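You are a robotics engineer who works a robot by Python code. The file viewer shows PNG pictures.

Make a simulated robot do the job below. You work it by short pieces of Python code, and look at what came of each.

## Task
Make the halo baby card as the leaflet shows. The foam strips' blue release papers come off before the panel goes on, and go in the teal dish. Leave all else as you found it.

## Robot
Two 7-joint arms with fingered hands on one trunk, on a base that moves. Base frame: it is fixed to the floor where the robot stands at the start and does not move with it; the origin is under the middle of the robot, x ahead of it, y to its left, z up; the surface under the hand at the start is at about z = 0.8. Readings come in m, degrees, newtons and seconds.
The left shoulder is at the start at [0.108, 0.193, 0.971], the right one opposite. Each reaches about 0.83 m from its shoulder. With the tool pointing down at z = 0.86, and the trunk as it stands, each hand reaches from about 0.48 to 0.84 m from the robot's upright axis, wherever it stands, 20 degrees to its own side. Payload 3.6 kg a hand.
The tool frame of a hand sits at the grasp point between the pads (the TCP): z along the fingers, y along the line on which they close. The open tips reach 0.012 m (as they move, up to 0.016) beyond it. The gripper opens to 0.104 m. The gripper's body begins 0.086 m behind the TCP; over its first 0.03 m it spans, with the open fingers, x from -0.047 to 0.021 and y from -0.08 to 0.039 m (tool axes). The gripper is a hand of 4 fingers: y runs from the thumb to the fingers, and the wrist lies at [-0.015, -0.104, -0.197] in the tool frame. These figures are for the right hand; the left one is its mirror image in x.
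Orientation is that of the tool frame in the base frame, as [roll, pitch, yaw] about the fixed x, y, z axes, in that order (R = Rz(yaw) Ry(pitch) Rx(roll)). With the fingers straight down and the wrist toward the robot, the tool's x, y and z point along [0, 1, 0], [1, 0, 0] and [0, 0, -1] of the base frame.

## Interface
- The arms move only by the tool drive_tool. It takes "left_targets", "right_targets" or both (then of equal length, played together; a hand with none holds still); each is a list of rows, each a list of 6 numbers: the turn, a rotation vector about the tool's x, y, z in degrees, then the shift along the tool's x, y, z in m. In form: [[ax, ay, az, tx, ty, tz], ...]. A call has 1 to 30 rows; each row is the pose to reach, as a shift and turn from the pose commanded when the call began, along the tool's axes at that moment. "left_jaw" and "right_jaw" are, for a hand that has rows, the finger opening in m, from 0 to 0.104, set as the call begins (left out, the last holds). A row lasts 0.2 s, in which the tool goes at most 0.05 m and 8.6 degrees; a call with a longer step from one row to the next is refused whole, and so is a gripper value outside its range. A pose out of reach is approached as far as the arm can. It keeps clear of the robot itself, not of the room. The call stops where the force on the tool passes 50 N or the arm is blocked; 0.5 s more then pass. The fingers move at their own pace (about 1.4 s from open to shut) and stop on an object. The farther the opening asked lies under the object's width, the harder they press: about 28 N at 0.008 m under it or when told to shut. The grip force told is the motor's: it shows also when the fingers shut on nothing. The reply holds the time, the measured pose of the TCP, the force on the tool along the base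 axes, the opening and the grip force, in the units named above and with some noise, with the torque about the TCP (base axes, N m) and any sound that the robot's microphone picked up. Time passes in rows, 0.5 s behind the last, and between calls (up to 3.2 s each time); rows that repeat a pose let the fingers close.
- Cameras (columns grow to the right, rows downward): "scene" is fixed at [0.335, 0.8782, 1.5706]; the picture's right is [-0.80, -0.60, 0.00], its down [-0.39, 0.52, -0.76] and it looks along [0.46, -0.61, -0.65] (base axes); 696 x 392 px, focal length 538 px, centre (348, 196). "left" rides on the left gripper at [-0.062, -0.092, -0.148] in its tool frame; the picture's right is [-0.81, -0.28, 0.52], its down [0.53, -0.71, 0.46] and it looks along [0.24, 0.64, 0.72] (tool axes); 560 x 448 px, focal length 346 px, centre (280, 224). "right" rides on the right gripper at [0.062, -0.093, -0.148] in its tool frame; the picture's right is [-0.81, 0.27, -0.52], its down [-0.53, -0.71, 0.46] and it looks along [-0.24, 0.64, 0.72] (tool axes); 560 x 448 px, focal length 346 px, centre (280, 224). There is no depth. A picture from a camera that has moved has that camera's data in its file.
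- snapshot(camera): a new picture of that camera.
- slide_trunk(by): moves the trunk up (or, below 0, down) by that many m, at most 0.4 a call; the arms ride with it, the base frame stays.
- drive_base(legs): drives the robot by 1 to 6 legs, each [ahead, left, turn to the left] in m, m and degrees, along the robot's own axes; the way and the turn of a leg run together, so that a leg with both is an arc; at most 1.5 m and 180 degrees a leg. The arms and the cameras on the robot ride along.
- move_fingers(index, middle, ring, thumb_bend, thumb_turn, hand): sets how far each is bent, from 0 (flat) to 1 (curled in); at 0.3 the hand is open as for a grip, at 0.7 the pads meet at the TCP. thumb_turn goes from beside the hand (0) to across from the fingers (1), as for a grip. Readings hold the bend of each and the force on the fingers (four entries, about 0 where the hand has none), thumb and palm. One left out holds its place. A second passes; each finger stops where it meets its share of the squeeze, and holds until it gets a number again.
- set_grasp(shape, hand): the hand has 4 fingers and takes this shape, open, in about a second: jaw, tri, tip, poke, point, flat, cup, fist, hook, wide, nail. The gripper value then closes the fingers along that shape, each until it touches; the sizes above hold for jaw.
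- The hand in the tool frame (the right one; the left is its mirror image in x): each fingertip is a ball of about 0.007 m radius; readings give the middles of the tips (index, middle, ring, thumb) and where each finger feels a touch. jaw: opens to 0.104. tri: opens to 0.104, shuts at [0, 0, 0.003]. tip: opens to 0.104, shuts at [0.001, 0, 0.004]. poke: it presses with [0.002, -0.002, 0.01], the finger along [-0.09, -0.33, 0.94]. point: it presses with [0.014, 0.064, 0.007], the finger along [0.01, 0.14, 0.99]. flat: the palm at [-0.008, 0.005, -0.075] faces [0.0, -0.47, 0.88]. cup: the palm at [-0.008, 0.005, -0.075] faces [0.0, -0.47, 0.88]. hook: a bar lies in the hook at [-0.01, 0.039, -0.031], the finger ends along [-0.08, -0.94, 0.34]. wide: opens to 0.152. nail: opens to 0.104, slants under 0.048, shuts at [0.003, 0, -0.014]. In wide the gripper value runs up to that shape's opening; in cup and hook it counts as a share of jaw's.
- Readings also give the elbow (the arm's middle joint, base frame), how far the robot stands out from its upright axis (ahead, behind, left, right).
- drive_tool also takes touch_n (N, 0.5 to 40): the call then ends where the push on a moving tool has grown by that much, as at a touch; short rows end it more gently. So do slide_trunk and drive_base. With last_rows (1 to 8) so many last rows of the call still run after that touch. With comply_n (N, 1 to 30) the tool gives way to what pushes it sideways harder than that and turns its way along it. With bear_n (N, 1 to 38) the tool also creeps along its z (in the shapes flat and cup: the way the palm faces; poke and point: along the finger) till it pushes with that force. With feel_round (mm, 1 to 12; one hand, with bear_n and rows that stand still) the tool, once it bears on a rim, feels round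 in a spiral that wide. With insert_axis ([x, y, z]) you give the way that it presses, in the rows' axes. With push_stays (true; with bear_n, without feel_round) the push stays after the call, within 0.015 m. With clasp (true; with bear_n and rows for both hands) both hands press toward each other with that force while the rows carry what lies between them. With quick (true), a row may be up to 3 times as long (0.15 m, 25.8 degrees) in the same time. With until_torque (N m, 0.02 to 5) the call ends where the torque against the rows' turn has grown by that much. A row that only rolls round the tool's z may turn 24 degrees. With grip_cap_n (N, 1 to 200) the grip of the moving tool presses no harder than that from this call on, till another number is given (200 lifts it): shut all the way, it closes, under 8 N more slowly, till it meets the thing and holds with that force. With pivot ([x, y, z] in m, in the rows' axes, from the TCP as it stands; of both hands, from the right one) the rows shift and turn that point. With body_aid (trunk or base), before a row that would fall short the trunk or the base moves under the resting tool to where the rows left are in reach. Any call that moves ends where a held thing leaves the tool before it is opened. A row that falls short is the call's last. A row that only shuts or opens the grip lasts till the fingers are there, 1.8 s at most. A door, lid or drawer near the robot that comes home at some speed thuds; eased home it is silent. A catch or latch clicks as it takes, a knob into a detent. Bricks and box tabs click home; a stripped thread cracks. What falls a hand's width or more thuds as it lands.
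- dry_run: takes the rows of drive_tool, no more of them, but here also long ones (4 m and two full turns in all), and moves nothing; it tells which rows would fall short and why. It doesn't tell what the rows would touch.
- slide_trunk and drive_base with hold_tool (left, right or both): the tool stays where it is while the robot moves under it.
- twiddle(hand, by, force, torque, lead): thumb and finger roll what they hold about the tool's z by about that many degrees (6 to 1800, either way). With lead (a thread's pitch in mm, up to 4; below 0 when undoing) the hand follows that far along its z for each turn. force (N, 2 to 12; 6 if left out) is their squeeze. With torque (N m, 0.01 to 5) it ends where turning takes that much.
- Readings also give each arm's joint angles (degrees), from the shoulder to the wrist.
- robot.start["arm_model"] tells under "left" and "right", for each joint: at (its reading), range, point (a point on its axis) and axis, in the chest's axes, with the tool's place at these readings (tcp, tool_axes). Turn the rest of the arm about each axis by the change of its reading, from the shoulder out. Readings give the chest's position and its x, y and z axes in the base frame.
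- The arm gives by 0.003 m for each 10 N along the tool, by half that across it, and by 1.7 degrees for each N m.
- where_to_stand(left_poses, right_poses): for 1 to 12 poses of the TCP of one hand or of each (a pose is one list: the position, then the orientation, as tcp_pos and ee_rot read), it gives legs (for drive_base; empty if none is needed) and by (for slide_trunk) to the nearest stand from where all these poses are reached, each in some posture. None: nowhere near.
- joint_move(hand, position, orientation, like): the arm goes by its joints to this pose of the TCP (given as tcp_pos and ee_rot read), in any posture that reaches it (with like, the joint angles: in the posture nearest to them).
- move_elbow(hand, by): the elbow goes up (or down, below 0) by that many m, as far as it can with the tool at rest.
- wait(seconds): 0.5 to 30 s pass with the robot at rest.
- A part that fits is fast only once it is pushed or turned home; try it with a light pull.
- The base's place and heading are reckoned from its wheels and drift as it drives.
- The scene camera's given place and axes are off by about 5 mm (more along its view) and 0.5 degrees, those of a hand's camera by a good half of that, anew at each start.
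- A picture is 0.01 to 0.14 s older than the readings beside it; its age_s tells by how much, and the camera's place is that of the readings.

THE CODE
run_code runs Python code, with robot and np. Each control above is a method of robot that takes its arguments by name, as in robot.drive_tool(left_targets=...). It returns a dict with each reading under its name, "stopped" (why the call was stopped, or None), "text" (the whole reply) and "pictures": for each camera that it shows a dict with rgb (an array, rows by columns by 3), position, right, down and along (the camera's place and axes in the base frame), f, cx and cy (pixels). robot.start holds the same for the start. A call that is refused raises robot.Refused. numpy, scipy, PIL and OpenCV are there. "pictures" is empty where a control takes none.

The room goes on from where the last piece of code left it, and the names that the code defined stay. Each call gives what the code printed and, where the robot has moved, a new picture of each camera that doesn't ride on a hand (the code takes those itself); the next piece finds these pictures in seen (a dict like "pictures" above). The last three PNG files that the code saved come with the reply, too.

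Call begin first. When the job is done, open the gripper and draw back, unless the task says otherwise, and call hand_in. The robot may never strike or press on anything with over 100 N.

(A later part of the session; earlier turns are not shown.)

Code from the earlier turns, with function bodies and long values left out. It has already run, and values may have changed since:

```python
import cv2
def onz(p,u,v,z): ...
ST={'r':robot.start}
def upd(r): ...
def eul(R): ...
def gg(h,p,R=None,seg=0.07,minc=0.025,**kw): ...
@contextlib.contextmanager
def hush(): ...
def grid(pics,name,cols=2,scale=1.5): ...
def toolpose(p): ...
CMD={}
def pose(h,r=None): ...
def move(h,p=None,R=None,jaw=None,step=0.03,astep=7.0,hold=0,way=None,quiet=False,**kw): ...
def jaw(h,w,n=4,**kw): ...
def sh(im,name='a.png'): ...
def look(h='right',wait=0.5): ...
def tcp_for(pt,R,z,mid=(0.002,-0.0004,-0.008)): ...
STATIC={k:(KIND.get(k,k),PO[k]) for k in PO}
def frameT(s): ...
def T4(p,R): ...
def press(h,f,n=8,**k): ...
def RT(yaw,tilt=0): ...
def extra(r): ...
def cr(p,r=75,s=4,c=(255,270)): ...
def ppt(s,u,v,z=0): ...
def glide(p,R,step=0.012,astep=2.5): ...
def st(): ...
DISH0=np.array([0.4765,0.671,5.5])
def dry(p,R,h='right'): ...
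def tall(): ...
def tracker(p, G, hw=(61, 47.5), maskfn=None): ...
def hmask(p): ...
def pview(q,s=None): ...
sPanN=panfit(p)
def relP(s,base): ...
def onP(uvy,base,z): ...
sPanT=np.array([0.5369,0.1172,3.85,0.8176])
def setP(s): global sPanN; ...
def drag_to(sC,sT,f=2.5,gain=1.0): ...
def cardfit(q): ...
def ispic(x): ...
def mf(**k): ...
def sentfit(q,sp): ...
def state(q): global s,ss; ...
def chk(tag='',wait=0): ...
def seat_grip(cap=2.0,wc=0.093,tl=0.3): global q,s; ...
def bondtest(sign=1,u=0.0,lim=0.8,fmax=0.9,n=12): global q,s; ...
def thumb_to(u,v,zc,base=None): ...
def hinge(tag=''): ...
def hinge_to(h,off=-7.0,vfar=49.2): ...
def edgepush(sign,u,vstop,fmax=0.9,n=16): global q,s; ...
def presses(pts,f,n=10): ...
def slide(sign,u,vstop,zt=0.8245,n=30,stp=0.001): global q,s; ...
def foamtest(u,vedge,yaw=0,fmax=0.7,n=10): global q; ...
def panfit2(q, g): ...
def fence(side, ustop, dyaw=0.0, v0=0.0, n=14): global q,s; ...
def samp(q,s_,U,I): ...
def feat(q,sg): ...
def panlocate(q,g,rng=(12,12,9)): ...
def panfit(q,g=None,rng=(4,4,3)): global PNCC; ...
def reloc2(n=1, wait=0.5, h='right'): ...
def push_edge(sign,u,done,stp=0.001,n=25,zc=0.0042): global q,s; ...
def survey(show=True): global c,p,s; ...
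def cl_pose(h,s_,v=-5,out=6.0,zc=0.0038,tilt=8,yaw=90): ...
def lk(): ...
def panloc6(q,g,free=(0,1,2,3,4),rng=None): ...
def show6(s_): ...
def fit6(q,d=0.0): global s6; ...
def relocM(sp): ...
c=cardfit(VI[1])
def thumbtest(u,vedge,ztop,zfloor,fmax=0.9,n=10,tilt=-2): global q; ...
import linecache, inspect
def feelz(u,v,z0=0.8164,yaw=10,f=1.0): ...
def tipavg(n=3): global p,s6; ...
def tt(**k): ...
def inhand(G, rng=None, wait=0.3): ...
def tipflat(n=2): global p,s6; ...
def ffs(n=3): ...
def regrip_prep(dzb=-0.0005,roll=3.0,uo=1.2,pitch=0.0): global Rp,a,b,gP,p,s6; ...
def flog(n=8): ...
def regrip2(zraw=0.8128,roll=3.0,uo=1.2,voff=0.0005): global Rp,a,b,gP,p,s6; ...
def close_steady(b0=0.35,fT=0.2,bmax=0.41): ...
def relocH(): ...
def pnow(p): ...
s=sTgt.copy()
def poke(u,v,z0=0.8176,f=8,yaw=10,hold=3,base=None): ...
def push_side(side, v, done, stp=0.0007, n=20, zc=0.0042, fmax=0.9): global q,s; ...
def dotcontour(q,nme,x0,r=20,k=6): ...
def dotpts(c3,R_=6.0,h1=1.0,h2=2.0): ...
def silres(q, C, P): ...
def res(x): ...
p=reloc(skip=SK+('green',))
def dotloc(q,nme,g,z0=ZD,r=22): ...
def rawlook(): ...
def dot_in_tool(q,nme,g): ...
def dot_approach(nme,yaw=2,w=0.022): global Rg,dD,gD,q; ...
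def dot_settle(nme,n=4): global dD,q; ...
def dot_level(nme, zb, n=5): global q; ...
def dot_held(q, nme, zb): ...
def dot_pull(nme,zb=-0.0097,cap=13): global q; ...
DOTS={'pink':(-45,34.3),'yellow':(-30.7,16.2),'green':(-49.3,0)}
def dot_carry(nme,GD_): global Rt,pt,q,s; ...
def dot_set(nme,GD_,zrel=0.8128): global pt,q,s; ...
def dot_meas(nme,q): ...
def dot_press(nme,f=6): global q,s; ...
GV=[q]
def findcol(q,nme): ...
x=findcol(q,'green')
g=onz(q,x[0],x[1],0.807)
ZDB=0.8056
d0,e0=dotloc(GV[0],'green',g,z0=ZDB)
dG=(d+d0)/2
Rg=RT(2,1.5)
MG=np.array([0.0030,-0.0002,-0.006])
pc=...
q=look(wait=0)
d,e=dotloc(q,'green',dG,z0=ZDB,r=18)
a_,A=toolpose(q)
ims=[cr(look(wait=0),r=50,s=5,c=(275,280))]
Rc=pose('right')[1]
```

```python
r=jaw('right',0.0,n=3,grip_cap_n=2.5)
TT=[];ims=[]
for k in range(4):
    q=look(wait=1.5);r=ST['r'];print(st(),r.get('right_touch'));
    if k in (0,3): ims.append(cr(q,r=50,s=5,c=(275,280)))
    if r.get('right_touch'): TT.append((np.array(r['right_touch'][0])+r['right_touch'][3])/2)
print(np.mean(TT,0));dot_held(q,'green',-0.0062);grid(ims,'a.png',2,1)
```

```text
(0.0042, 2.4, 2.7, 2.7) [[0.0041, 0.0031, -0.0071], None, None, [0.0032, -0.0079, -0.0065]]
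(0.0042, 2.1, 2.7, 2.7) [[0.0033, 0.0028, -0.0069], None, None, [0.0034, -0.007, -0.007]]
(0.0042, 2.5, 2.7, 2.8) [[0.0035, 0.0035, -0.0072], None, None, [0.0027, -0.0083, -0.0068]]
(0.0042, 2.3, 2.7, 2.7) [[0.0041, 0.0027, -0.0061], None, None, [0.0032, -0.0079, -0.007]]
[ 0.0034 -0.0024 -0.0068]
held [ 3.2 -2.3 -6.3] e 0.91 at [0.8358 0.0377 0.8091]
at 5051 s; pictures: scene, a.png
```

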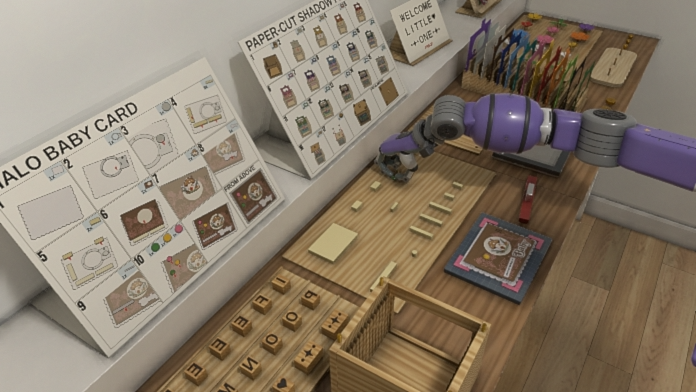

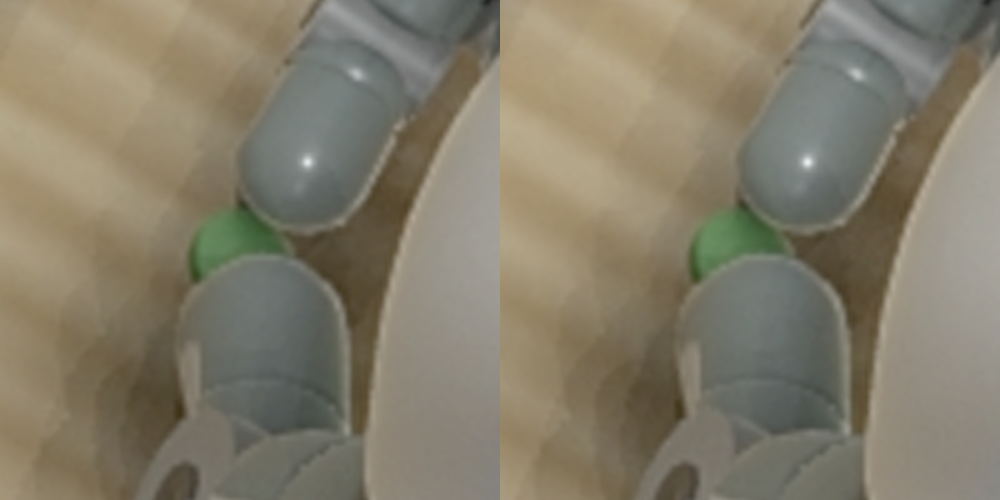

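```python
GDg=np.array([0.0033,-0.0023,-0.0062])
dot_carry('green',GDg);d,t=dot_held(q,'green',-0.0062)
if ST['r']['right_grip_width']>0.003:
    exec(inspect.getsource(dot_set).replace("jaw('right',0.012,n=6","jaw('right',0.0145,n=6").replace("jaw('right',0.016,n=4","jaw('right',0.018,n=4"))
    dot_set('green',GDg,zrel=0.8130)
```

```text
(0.0042, 2.7, 2.6, 2.6)
(0.0042, 2.9, 2.5, 2.6) [[0.0042, 0.0028, -0.0071], None, None, [0.0032, -0.0078, -0.0067]]
[-0.34  0.66  0.3 ] 0.9563993811607361
held [ 3.2 -2.3 -6.2] e 1.35 at [0.5323 0.1649 0.8321]
off mm [0.33 0.34] tcp z 0.8170 panel [-0.1  0.7  0.3] (0.0042, 2.1, 2.5, 2.5) [-0.24, -0.12, -0.14]
off mm [-0.29 -0.46] tcp z 0.8148 panel [-0.2  0.6  0.4] (0.0042, 3.1, 2.4, 2.5) [0.0, -0.27, -0.1]
off mm [-0.48  0.63] tcp z 0.8148 panel [-0.1  0.5  0.3] (0.0042, 2.3, 2.5, 2.5) [-0.27, -0.23, 0.14]
off mm [ 0.23 -0.11] tcp z 0.8121 panel [-0.1  0.7  0.5] (0.0042, 3.0, 2.6, 2.6) [-0.24, -0.31, -0.02]
opened (0.014, 0.1, 0.0, 0.0) []
at 5068 s; pictures: scene, a.png
```

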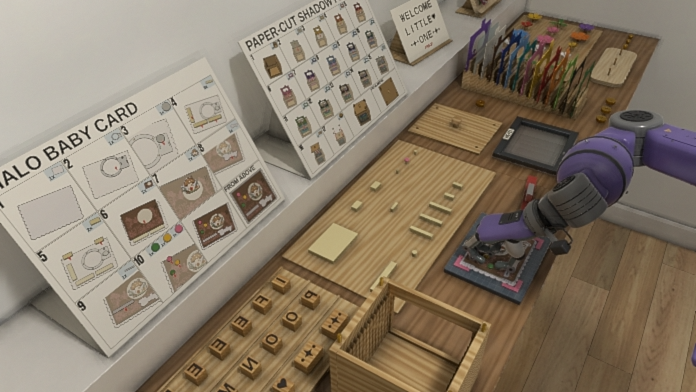

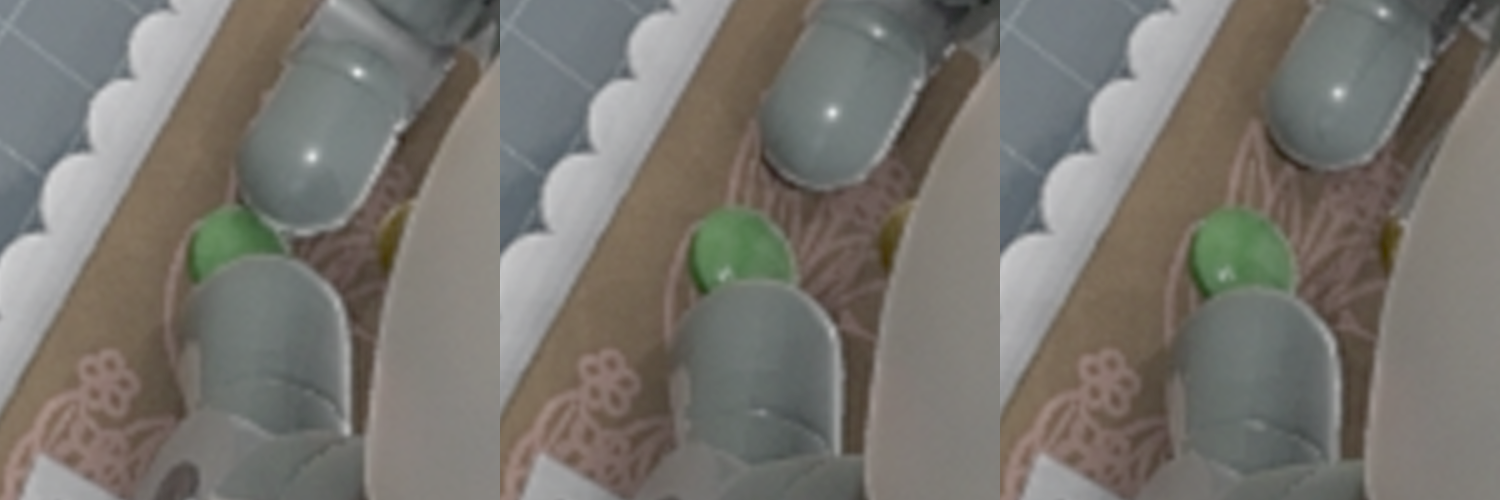

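```python
dot_press('green')
```

```text
green on panel [-49.3   0.3] target (-49.3, 0) e 0.31
pressed [0.5342, 0.1685, 0.8137] [-0.25, -0.47, 5.09] [0.0, 0.0, 0.1, 0.0, 0.0, 0.1] None []
panel [0.05 0.59 0.3 ] ncc 0.87 card [0.02 1.16 0.37] panel/card [ 0.03 -0.57 -0.07]
green on panel [-49.6   0.4] target (-49.3, 0) e 0.25
at 5085 s; pictures: scene, a.png
```

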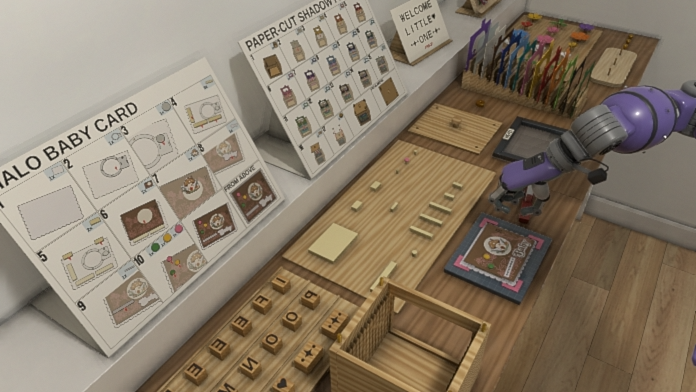

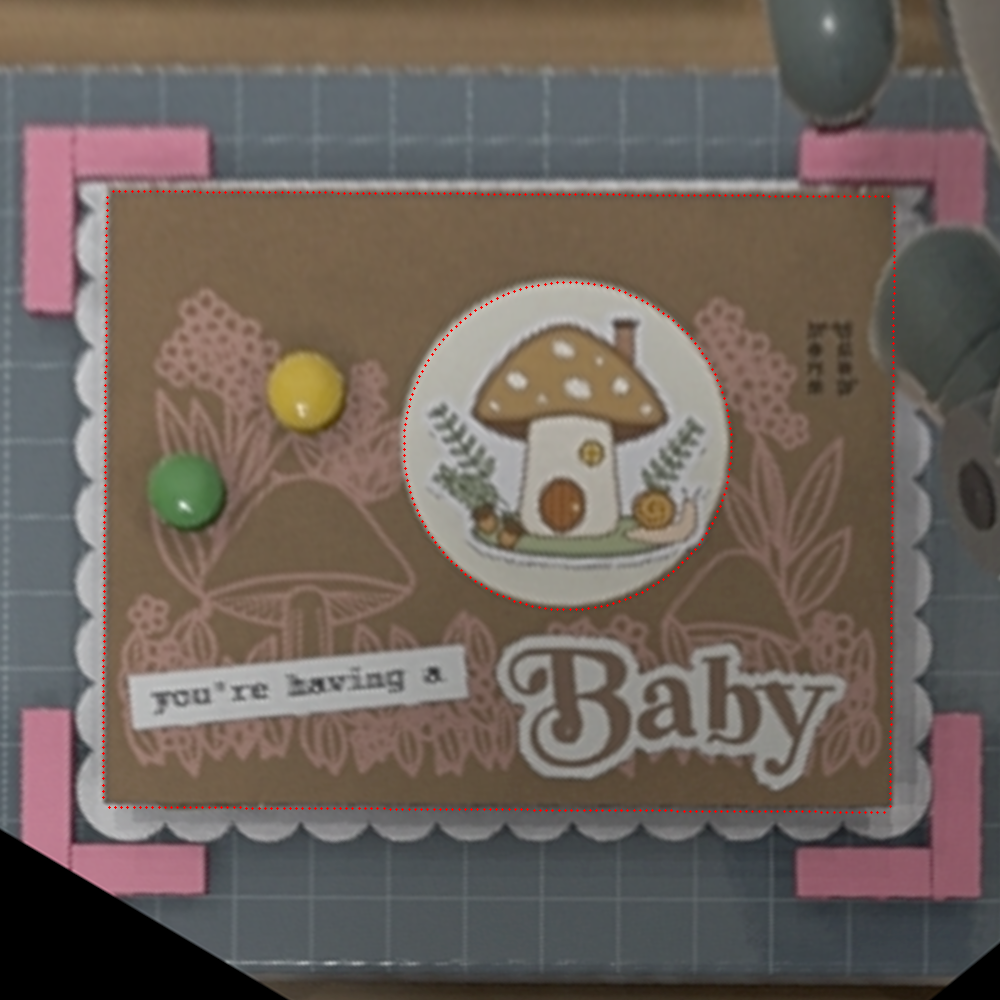

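```python
P=ppt(sPanN,*DOTS['pink'])
for yw in (-10,-20,-28): print(yw,dry(tcp_for(P,RT(yw,0),0.8126,(0.003,0,-0.007)),RT(yw,0))[:60])
with hush(): assert gg('right',[0.70,0.0,0.87],RT(5,1),seg=0.1)
MIDD=np.array([0.0027,0.0001,-0.0095])
dot_approach('pink',yaw=1,w=0.019)
ok=dot_level('pink',-0.0094,n=7);print(ok,ST['r']['right_tcp_pos']);sh(cr(q,r=50,s=7,c=(275,280)),'a.png')
```

```text
-10 every row is in reach
-20 every row is in reach
-28 every row is in reach
pink [ 0.844  -0.0318  0.8157] e 0.21 bottom centre in tool [21.5  3.2 24.8]
pink [ 0.8454 -0.0312  0.8157] e 0.12 bottom centre in tool [ 2.8  1.7 -6.1]
w 0.0182 gf 0.1 ff [0.0, 0.1, 0.1, 0.1, 0.1, 0.0] F [0.3, 0.3, -0.2] 
 touch None 
 tips [[0.0032, 0.0169, -0.012], [-0.0088, -0.0038, -0.0474], [-0.025, -0.0067, -0.0561], [0.0035, -0.0169, -0.0151]] None
pink [ 0.8454 -0.0312  0.8157] e 0.17 bottom centre in tool [ 2.9  1.7 -6.1]
pink [ 0.8441 -0.0319  0.8157] e 0.19 bottom centre in tool [  3.5  -0.2 -10.1]
pink [ 0.8467 -0.0319  0.8157] e 0.19 bottom centre in tool [ 3.1  0.5 -8. ]
pink [ 0.8454 -0.0317  0.8157] e 0.30 bottom centre in tool [  1.9   0.1 -10. ]
pink [ 0.8452 -0.0315  0.8157] e 0.24 bottom centre in tool [  2.1  -0.1 -10. ]
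pink [ 0.8447 -0.0312  0.8157] e 0.14 bottom centre in tool [ 3.8 -0.4 -9.6]
pink [ 0.8463 -0.0317  0.8157] e 0.20 bottom centre in tool [ 2.2 -0.2 -9. ]
True [0.8443, -0.0277, 0.8069]
at 5104 s; pictures: scene, a.png
```

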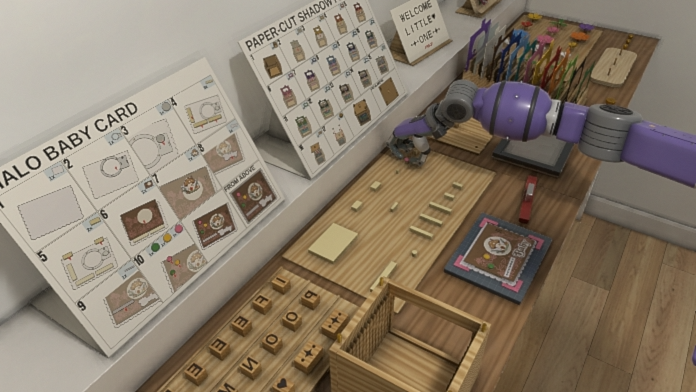

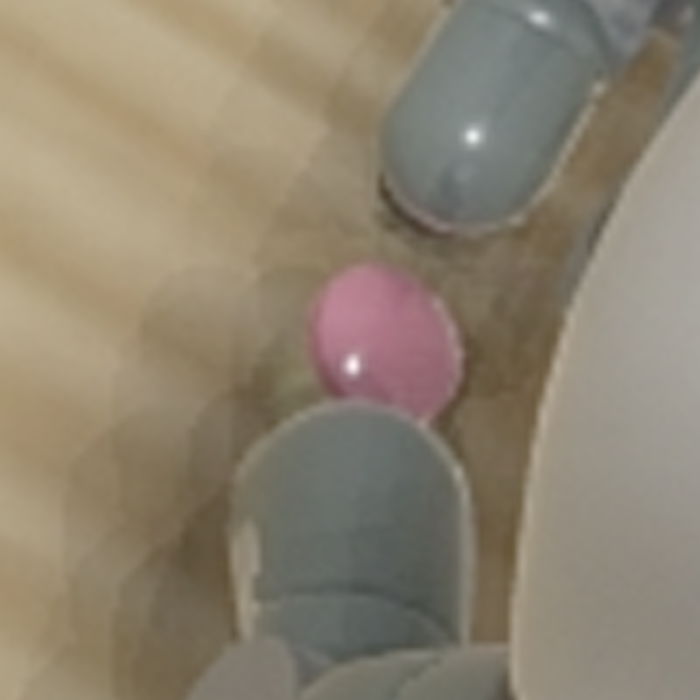

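```python
ims=[]
for w,cp in ((0.011,3),(0.004,3),(0.0,10)):
    r=jaw('right',w,n=5,grip_cap_n=cp);print(w,st(),r['right_mean force'],r.get('right_touch'),extra(r)[1:])
ims.append(cr(look(wait=0),r=50,s=5,c=(275,280)))
r=glide(pose('right')[0]+[0,0,0.0035],Rg,step=0.002);print(r['right_tcp_pos'][2],r['right_force'],st(),r.get('right_touch'),extra(r)[1:])
r=jaw('right',0.0,n=2,grip_cap_n=2);print(st(),r['right_mean force'],r.get('right_touch'))
ims.append(cr(look(wait=0),r=50,s=5,c=(275,280)))
r=glide(pose('right')[0]+[0,0,0.0015],Rg,step=0.001);print(r['right_tcp_pos'][2],r['right_force'],st(),r.get('right_touch'))
for k in range(3): q=look(wait=1.5);print(st(),ST['r'].get('right_touch'))
ims.append(cr(q,r=50,s=5,c=(275,280)));grid(ims,'a.png',3,1)
```

```text
0.011 (0.0127, 0.1, 0.0, 0.2) [-0.42, -0.11, 0.36] None []
0.004 (0.0089, 3.0, 0.6, 3.1) [-1.26, -0.07, 0.84] [[0.0034, 0.0053, -0.0111], None, None, [0.0028, -0.0072, -0.0107]] []
0.0 (0.0082, 4.9, 2.9, 5.0) [-1.92, -0.34, 1.9] [[0.003, 0.0049, -0.0105], None, None, [0.0031, -0.006, -0.0098]] []
0.8097 [-0.6, 0.5, 0.7] (0.0081, 4.9, 2.9, 4.3) [[0.0023, 0.0065, -0.01], None, None, [0.0029, -0.0064, -0.0107]] []
(0.0081, 2.7, 2.2, 4.6) [0.27, -0.06, -0.15] [[0.0023, 0.0051, -0.0093], None, None, [0.003, -0.0064, -0.0088]]
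0.8112 [-0.5, -0.4, -0.5] (0.0084, 1.5, 0.9, 3.0) [[0.0029, 0.0065, -0.0083], None, None, [0.003, -0.0061, -0.0091]]
(0.0084, 1.5, 1.0, 3.0) [[0.0029, 0.0062, -0.0079], None, None, [0.0028, -0.0057, -0.009]]
(0.0084, 2.1, 0.9, 3.1) [[0.0038, 0.0068, -0.0075], None, None, [0.0033, -0.0058, -0.0091]]
(0.0084, 2.1, 1.0, 3.0) [[0.0034, 0.0071, -0.0078], None, None, [0.0032, -0.0056, -0.009]]
at 5115 s; pictures: scene, a.png
```

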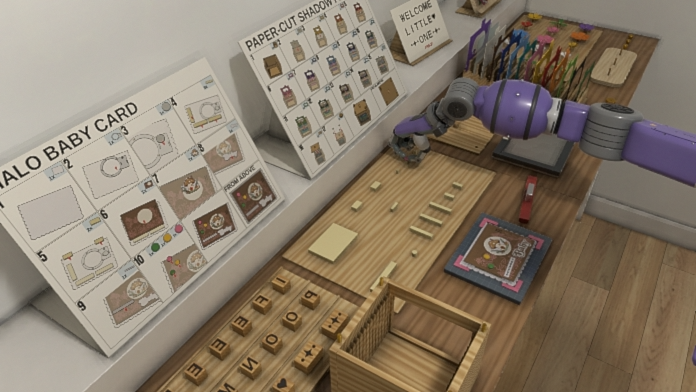

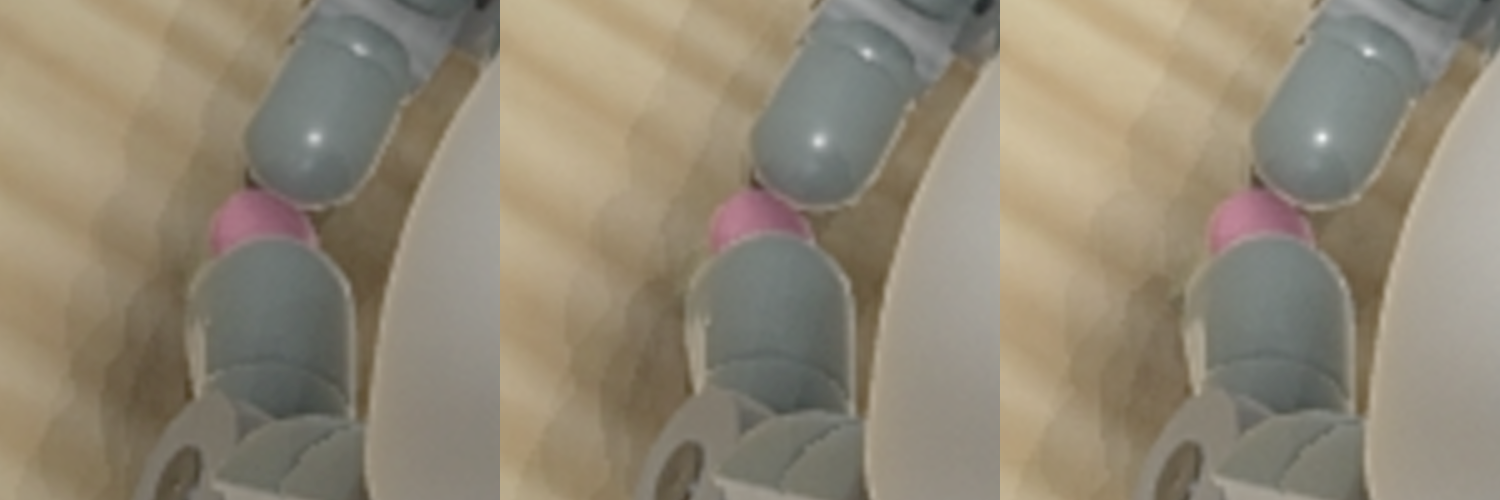

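```python
STATIC.pop('pink',None)
exec(inspect.getsource(dot_carry).replace('RT(10,1.0)','RT(-22,0.0)').replace('RT(4,1.0)','RT(-4,1.0)'))
GDp=np.array([0.003,0.0004,-0.0072])
dot_carry('pink',GDp);d,t=dot_held(q,'pink',-0.0072)
sh(q['rgb'],'a.png');sh(cr(q,r=50,s=7,c=(275,280)),'b.png')
```

```text
(0.0084, 2.2, 1.0, 2.9)
(0.0084, 2.0, 1.0, 2.4) [[0.0024, 0.0059, -0.008], None, None, [0.0033, -0.0058, -0.0092]]
[0.06 0.49 0.42] 0.9554675221443176
held [ 3.5  1.  -7.2] e 0.93 at [0.5656 0.1635 0.8312]
at 5123 s; pictures: scene, a.png, b.png
```

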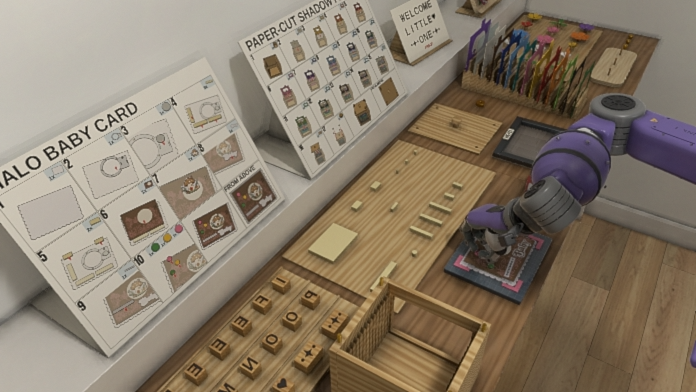

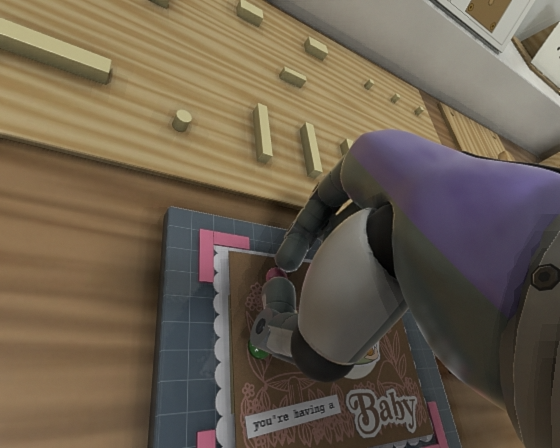

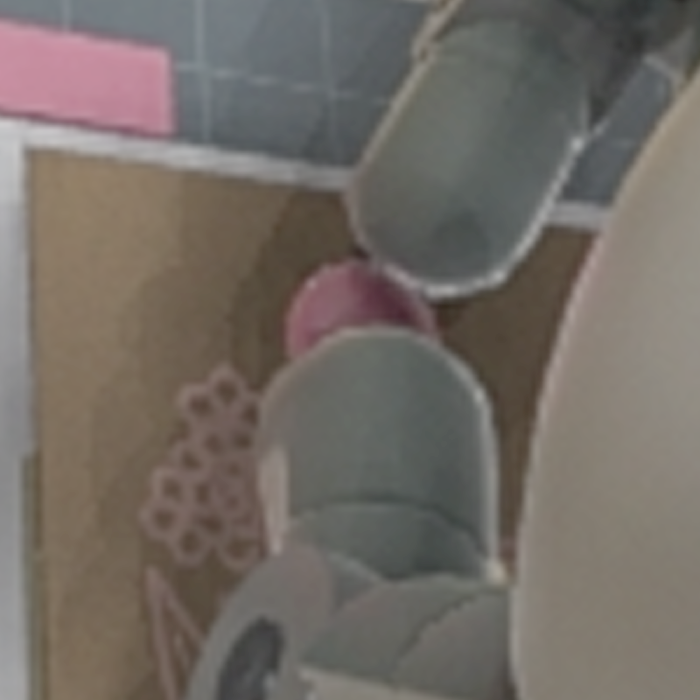

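```python
dot_set('pink',np.array([0.0032,0.0006,-0.0072]),zrel=0.8130)
```

```text
off mm [0.79 0.89] tcp z 0.8175 panel [0.2 0.3 0.5] (0.0084, 2.3, 1.0, 2.5) [0.07, -0.42, -0.32]
off mm [ 0.26 -0.3 ] tcp z 0.8159 panel [-0.   0.4  0.5] (0.0084, 2.3, 1.0, 2.5) [0.18, 0.39, 0.16]
off mm [ 0.24 -0.16] tcp z 0.8133 panel [0.2 0.3 0.5] (0.0084, 2.2, 1.0, 2.5) [0.34, -0.24, 0.11]
off mm [0.13 0.03] tcp z 0.8133 panel [0.2 0.3 0.5] (0.0084, 1.8, 1.0, 2.5) [0.13, 0.08, -0.11]
opened (0.0152, 0.0, 0.1, 0.0) []
at 5132 s; pictures: scene, a.png
```

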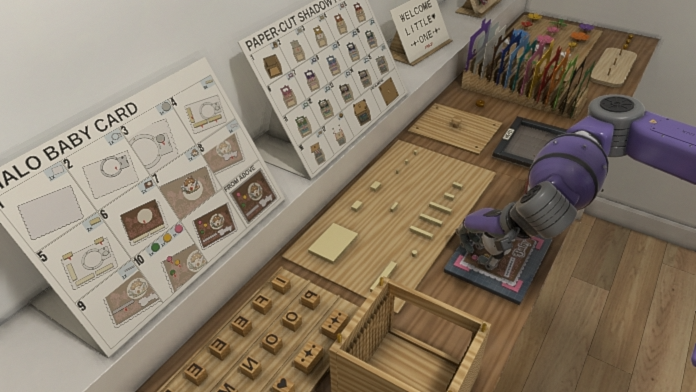

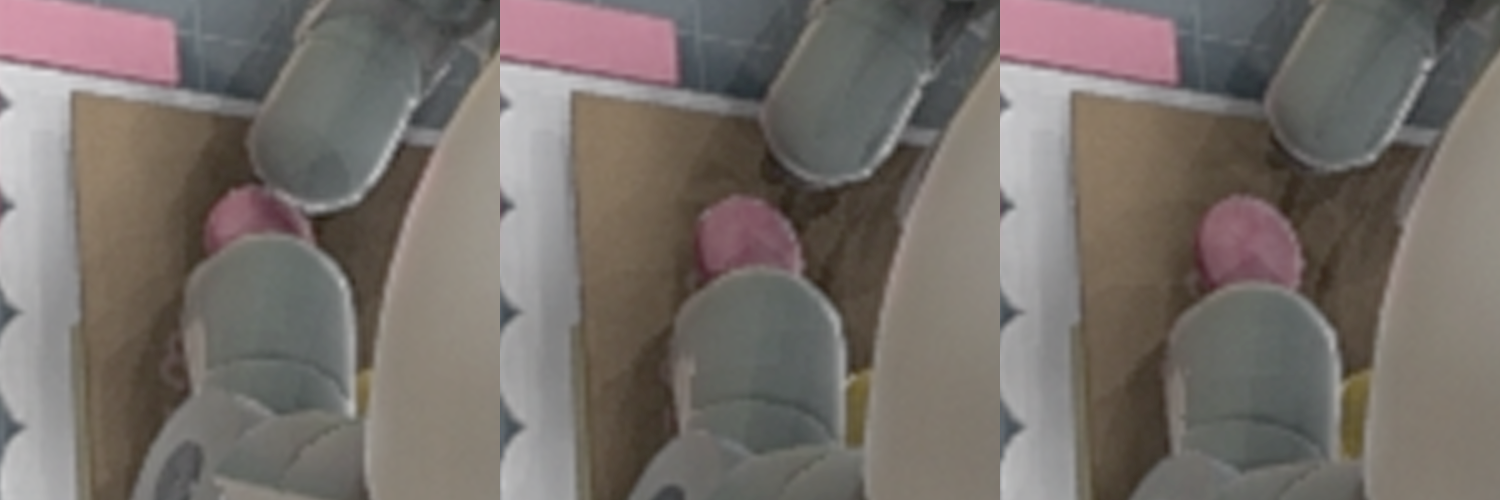

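```python
_dm=dot_meas
def dot_meas(nme,q):
    d=_dm(nme,q);P=ppt(s,*DOTS[nme])
    if np.linalg.norm((d-P)[:2])>0.002: print('fit doubtful, using target');d=np.r_[P[:2],d[2]]
    return d
dot_press('pink')
for n_ in DOTS: _dm(n_,p)
```

```text
pink on panel [-44.1  33.9] target (-45, 34.3) e 0.20
pressed [0.5642, 0.1666, 0.8142] [-0.14, -0.76, 5.34] [0.0, 0.1, 0.0, 0.0, 0.0, 0.0] None []
panel [0.06 0.58 0.14] ncc 0.84 card [0.1  1.16 0.36] panel/card [-0.04 -0.58 -0.22]
pink on panel [-44.7  33. ] target (-45, 34.3) e 0.43
pink on panel [-44.7  33. ] target (-45, 34.3) e 0.43
yellow on panel [-30.5  15.8] target (-30.7, 16.2) e 0.46
green on panel [-49.6   0.3] target (-49.3, 0) e 0.26
at 5150 s; pictures: scene, a.png
```

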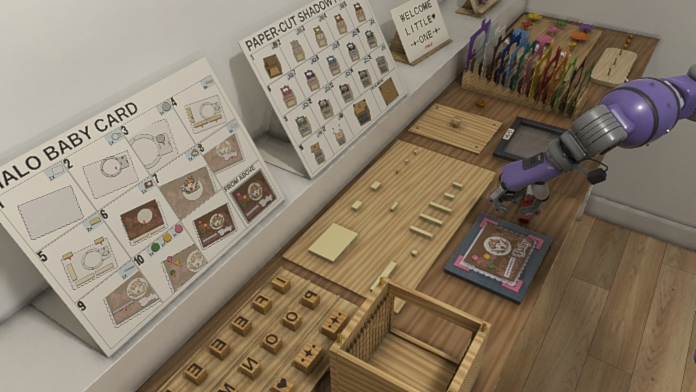

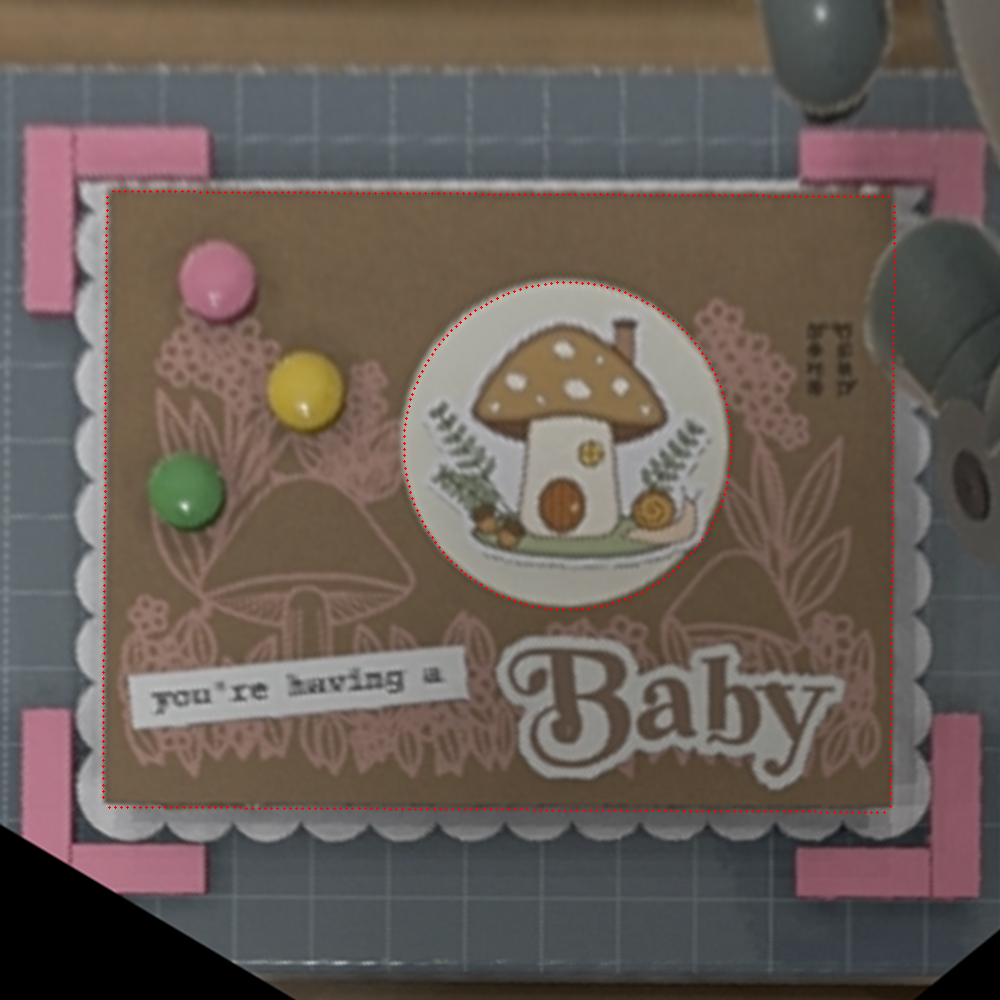

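```python
def dot_test(nme,yaw=10):
    global q,s
    R=RT(yaw,0.5);d=_dm(nme,p);g=tcp_for(d,R,0.8126,(0.003,-0.0003,-0.007))
    jaw('right',0.018,n=4,grip_cap_n=200)
    with hush(): assert gg('right',g+[0,0,0.015],R,seg=0.1)
    reloc2();move('right',g+[0,0,0.005],R,step=0.003,quiet=True);reloc2();move('right',g+[0,0,0.001],R,step=0.002,quiet=True)
    for k in range(5):
        q=reloc2();pc,Rc=pose('right');e=pc-g
        if np.abs(e).max()<0.0007: break
        move('right',pc-0.7*e,R,quiet=True)
    for w in (0.011,0.003): r=jaw('right',w,n=5,grip_cap_n=1.5)
    print(st(),r['right_mean force'],r.get('right_touch'))
    q=reloc2();s=panfit(q,s);setP(s);G=np.linalg.inv(T4(*toolpose(q)))@frameT(s);TR=tracker(q,G);z0_=toolpose(q)[0][2];U=np.r_[np.array(DOTS[nme])/1000,0,1]
    pc,Rc=pose('right');r=glide(pc+[0,0,0.0025],R,step=0.001);q=reloc2();Gx,e_=TR(q)
    print('hand rose %.1f mm; panel at the dot sank in the hand %.1f, at its right edge %.1f'%((toolpose(q)[0][2]-z0_)*1000,(Gx@U-G@U)[2]*1000,((Gx-G)@[0.06,0,0,1])[2]*1000),st(),e_)
    im=cr(q,r=110,s=4,c=(260,290))
    r=glide(pc,R,step=0.001);jaw('right',0.017,n=6,grip_cap_n=200)
    move('right',pc+[0,0,0.003],R,step=0.001,quiet=True);move('right',pc+[0,0,0.028],R,step=0.006,quiet=True)
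    survey(False);_dm(nme,p);return im
sh(dot_test('yellow'),'a.png')
```

```text
yellow on panel [-30.5  15.8] target (-30.7, 16.2) e 0.46
(0.0067, 1.4, 0.7, 0.7) [0.0, -0.01, 0.24] [[0.005, 0.0039, -0.0081], None, None, [0.0039, -0.0062, -0.0074]]
right pos [0.5506, 0.1505, 0.8139] rot [179.6, 0.1, 100.8] F [0.3, 0.1, 0.3] w 0.0053 gf 1.2 ff [0.0, 0.1, 0.1, 0.1, 0.1, 0.0] el [0.4092, -0.1706, 1.0277] stop stopped in row 3 (right hand): the held thing left the tool; the commanded pose is now the measured one
hand rose 2.4 mm; panel at the dot sank in the hand 2.3, at its right edge 2.8 (0.0048, 0.0, 0.1, 0.0) 0.02767867550451797
panel [ 0.35 -0.44  0.94] ncc 0.84 card [0.03 1.17 0.4 ] panel/card [ 0.31 -1.61  0.54]
yellow on panel [-30.6  15.8] target (-30.7, 16.2) e 0.41
at 5171 s; pictures: scene, a.png
```

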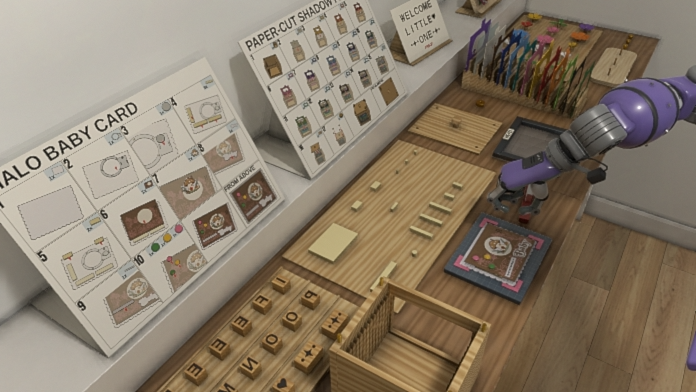

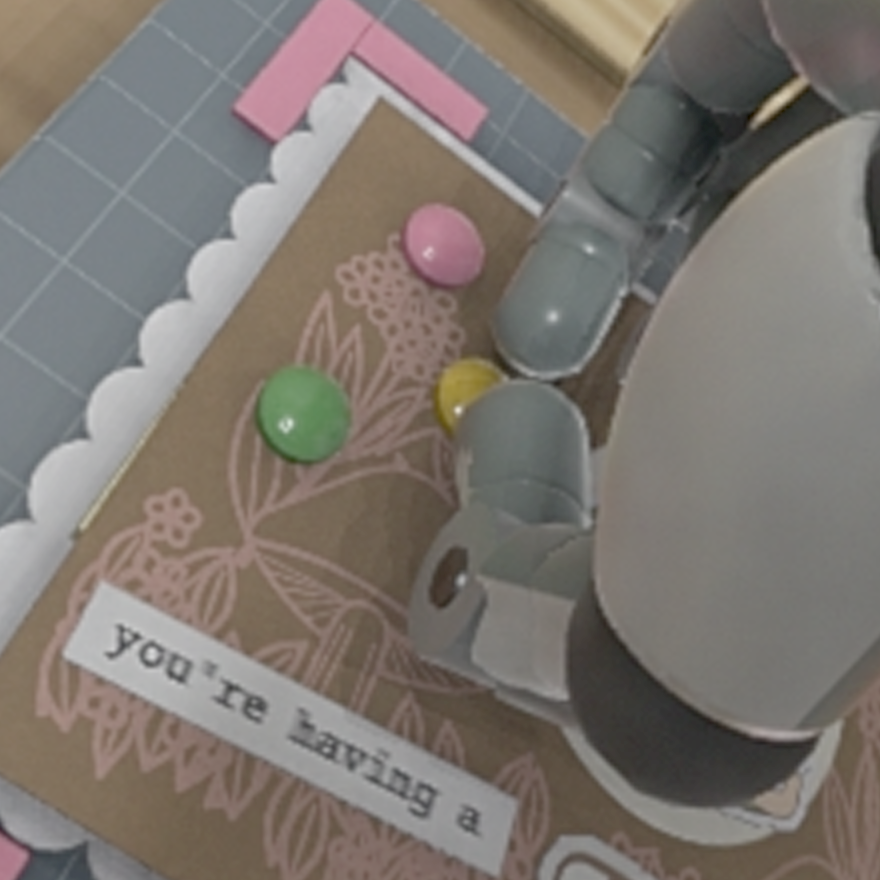

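```python
def dot_push(nme,sign,done,yaw=4,stp=0.0005,n=14):
    # sign +1: the thumb nail pushes the dot away from the robot
    global q,s
    R=RT(yaw,0.5);d=_dm(nme,p);g=tcp_for(d,R,0.8130,(0.003,-0.0003,-0.007))+sign*R[:,1]*[1,1,0]*0.002
    jaw('right',0.018,n=4,grip_cap_n=200)
    with hush(): assert gg('right',g+[0,0,0.015],R,seg=0.1)
    reloc2();move('right',g+[0,0,0.005],R,step=0.003,quiet=True);reloc2();move('right',g,R,step=0.002,quiet=True)
    for k in range(n):
        q=reloc2();s=panfit(q,s);setP(s);e=relP(s,sPanT);f=ST['r']['right_finger forces'];pc,Rc=pose('right');t=(frameT(s)[:3,:3].T@(pc-d)*1000).round(1);print('panel',e.round(2),f[0],f[4],t)
        if done(e) or max(f)>0.9 or sign*t[1]>8: break
        move('right',np.r_[(pc+sign*R[:,1]*stp)[:2],g[2]],R,step=0.0004,quiet=True)
    pc,Rc=pose('right');b_=sign*R[:,1]*[1,1,0]*0.002;move('right',pc-b_+[0,0,0.001],R,step=0.001,quiet=True);move('right',pc-b_+[0,0,0.025],R,step=0.005,quiet=True)
    survey(False);_dm(nme,p)
e0=relP(s,sPanT)
dot_push('green',1,lambda e:e[1]>e0[1]+0.6)
```

```text
green on panel [-49.6   0.3] target (-49.3, 0) e 0.21
panel [ 0.95 -0.09  0.26] 0.1 0.0 [ 2.1  3.2 -5.3]
panel [ 1.48  0.05 -0.54] 0.1 0.0 [ 3.1  3.8 -5.3]
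panel [ 1.45 -0.18 -0.5 ] 0.0 0.0 [ 3.   4.2 -4.3]
panel [ 1.04  0.21 -0.44] 0.0 0.0 [ 3.7  5.3 -4.8]
panel [ 0.8   0.03 -0.08] ncc 0.84 card [0.07 1.19 0.42] panel/card [ 0.72 -1.17 -0.5 ]
green on panel [-49.6   0.3] target (-49.3, 0) e 0.28
at 5187 s; pictures: scene
```

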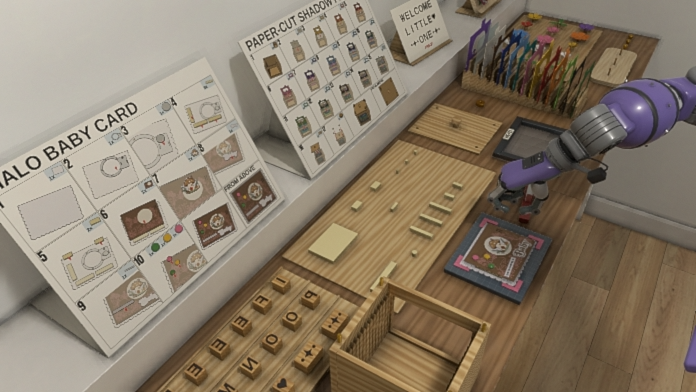

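```python
e0=relP(s,sPanT);_c=[]
def dn(e):
    _c.append(e);return len(_c)>1 and (e[2]-_c[0][2]>0.35 or np.linalg.norm((e-_c[0])[:2])>0.6)
exec(inspect.getsource(dot_push).replace("*0.002\n    jaw","*0.0008\n    jaw"))
dot_push('pink',-1,dn,yaw=-26)
```

```text
pink on panel [-44.8  33. ] target (-45, 34.3) e 0.53
panel [0.86 0.06 0.13] 0.0 0.0 [ 2.  -2.4 -4.5]
panel [0.94 0.03 0.04] 0.0 0.0 [ 2.  -2.3 -4.4]
panel [0.82 0.14 0.11] 0.0 0.0 [ 2.  -2.4 -4.6]
panel [0.82 0.14 0.11] 0.0 0.1 [ 1.7 -3.7 -5.5]
panel [0.87 0.19 0.08] 0.0 0.1 [ 1.7 -3.7 -4.6]
panel [0.84 0.2  0.12] 0.1 0.0 [ 0.8 -4.3 -4.6]
panel [ 0.79  0.16 -0.03] 0.1 0.0 [ 0.9 -4.2 -4.6]
panel [ 0.75  0.17 -0.01] 0.0 0.0 [ 0.9 -4.2 -4.7]
panel [0.82 0.2  0.08] 0.0 0.1 [-0.1 -4.9 -4.7]
panel [0.84 0.21 0.09] 0.0 0.1 [-0.1 -4.8 -4.6]
panel [ 0.63 -0.07  0.33] 0.0 0.1 [-0.4 -6.1 -5.6]
panel [ 0.73 -0.02  0.36] 0.1 0.1 [-0.4 -6.1 -4.5]
panel [ 0.71 -0.03  0.38] 0.0 0.0 [-0.4 -6.2 -4.5]
panel [ 0.57 -0.33  0.57] 0.4 0.0 [-0.7 -7.6 -4.4]
panel [ 0.6  -0.37  0.39] ncc 0.84 card [-0.06  1.24  0.36] panel/card [ 0.65 -1.62  0.04]
pink on panel [-44.6  32.9] target (-45, 34.3) e 0.57
at 5215 s; pictures: scene
```

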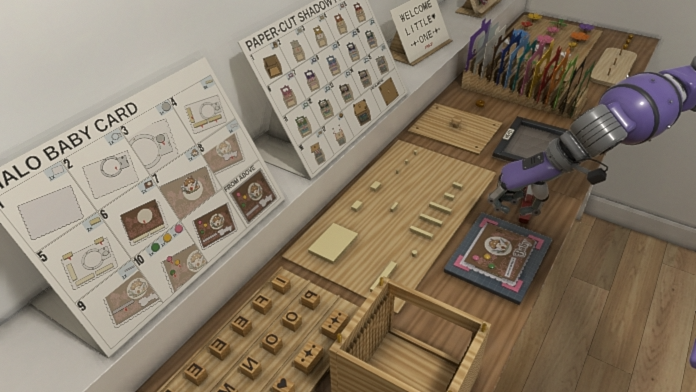

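```python
r=upd(robot.set_grasp(shape='tip',hand='right'));jaw('right',0.104,n=8,grip_cap_n=200)
cR=relP(c,sPanT)
push_edge(1,3,lambda e:e[1]-cR[1]>-0.65,stp=0.0005)
survey()
```

```text
panel [ 0.66 -0.74  0.37] ncc 0.74 0.0 0.0 [3.1, -57.8, 4.3]
panel [ 0.69 -0.77  0.34] ncc 0.74 0.0 0.1 [3.7, -57.7, 4.1]
panel [ 0.75 -0.68  0.38] ncc 0.74 0.1 0.0 [2.8, -57.2, 3.8]
panel [ 0.66 -0.72  0.37] ncc 0.74 0.1 0.0 [2.8, -57.2, 3.9]
panel [ 0.67 -0.73  0.37] ncc 0.74 0.0 0.0 [3.4, -57.3, 5.4]
panel [ 0.69 -0.6   0.48] ncc 0.74 0.1 0.0 [3.8, -55.9, 4.3]
panel [0.52 0.   0.22] ncc 0.73 0.0 0.1 [2.6, -56.7, 3.4]
panel [0.51 0.16 0.33] ncc 0.73 0.0 0.0 [3.0, -56.1, 3.3]
panel [0.48 0.42 0.29] ncc 0.73 0.0 0.0 [2.3, -55.6, 4.9]
panel [0.57 0.67 0.44] ncc 0.73 0.0 0.1 [3.6, -55.2, 5.0]
panel [0.5  0.91 0.44] ncc 0.84 card [-0.04  1.2   0.4 ] panel/card [ 0.54 -0.29  0.04]
at 5238 s; pictures: scene, a.png
```

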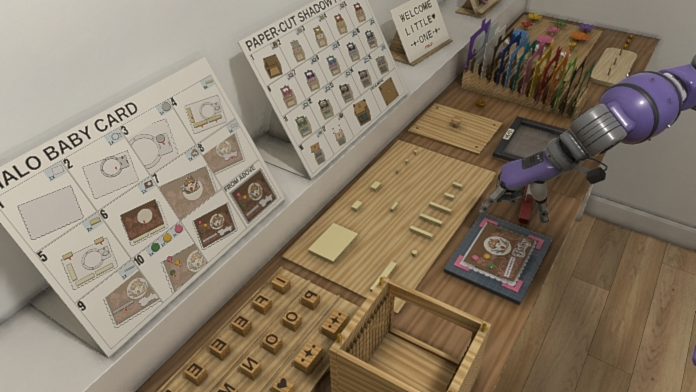

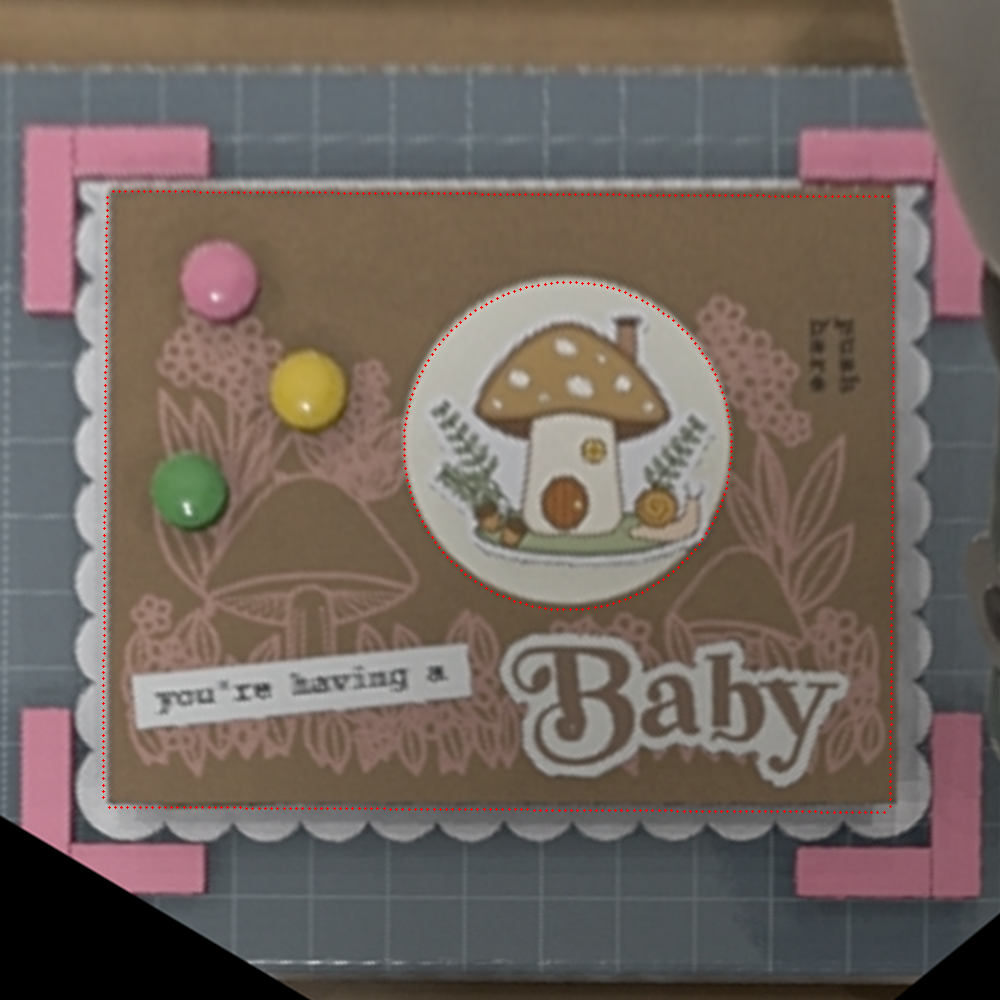

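```python
with hush(): assert gg('right',[0.56,-0.06,0.95],RT(15),seg=0.1)
q1=look();ql=look('left')
sh(cv2.resize(q1['rgb'],None,fx=1.8,fy=1.8,interpolation=cv2.INTER_CUBIC),'a.png');sh(cv2.resize(ql['rgb'],None,fx=1.8,fy=1.8,interpolation=cv2.INTER_CUBIC),'b.png')
print(pose('left')[0], eul(pose('left')[1]), DISH0)
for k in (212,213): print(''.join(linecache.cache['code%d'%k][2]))
```

```text
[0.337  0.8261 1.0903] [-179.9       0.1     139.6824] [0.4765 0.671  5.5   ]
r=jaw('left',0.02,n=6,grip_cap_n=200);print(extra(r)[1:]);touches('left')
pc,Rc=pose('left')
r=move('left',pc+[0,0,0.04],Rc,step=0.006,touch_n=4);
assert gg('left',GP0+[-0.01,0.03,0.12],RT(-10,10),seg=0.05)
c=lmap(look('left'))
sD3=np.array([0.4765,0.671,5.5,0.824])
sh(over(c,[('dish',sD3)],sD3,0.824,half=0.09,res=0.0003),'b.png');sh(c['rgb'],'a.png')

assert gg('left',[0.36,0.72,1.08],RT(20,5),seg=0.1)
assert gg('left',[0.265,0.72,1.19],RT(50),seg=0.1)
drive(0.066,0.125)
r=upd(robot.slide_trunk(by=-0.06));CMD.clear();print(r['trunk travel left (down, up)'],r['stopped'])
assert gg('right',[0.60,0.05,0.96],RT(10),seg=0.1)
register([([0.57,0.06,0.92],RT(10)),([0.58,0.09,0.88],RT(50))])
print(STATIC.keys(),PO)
at 5241 s; pictures: scene, a.png, b.png
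```

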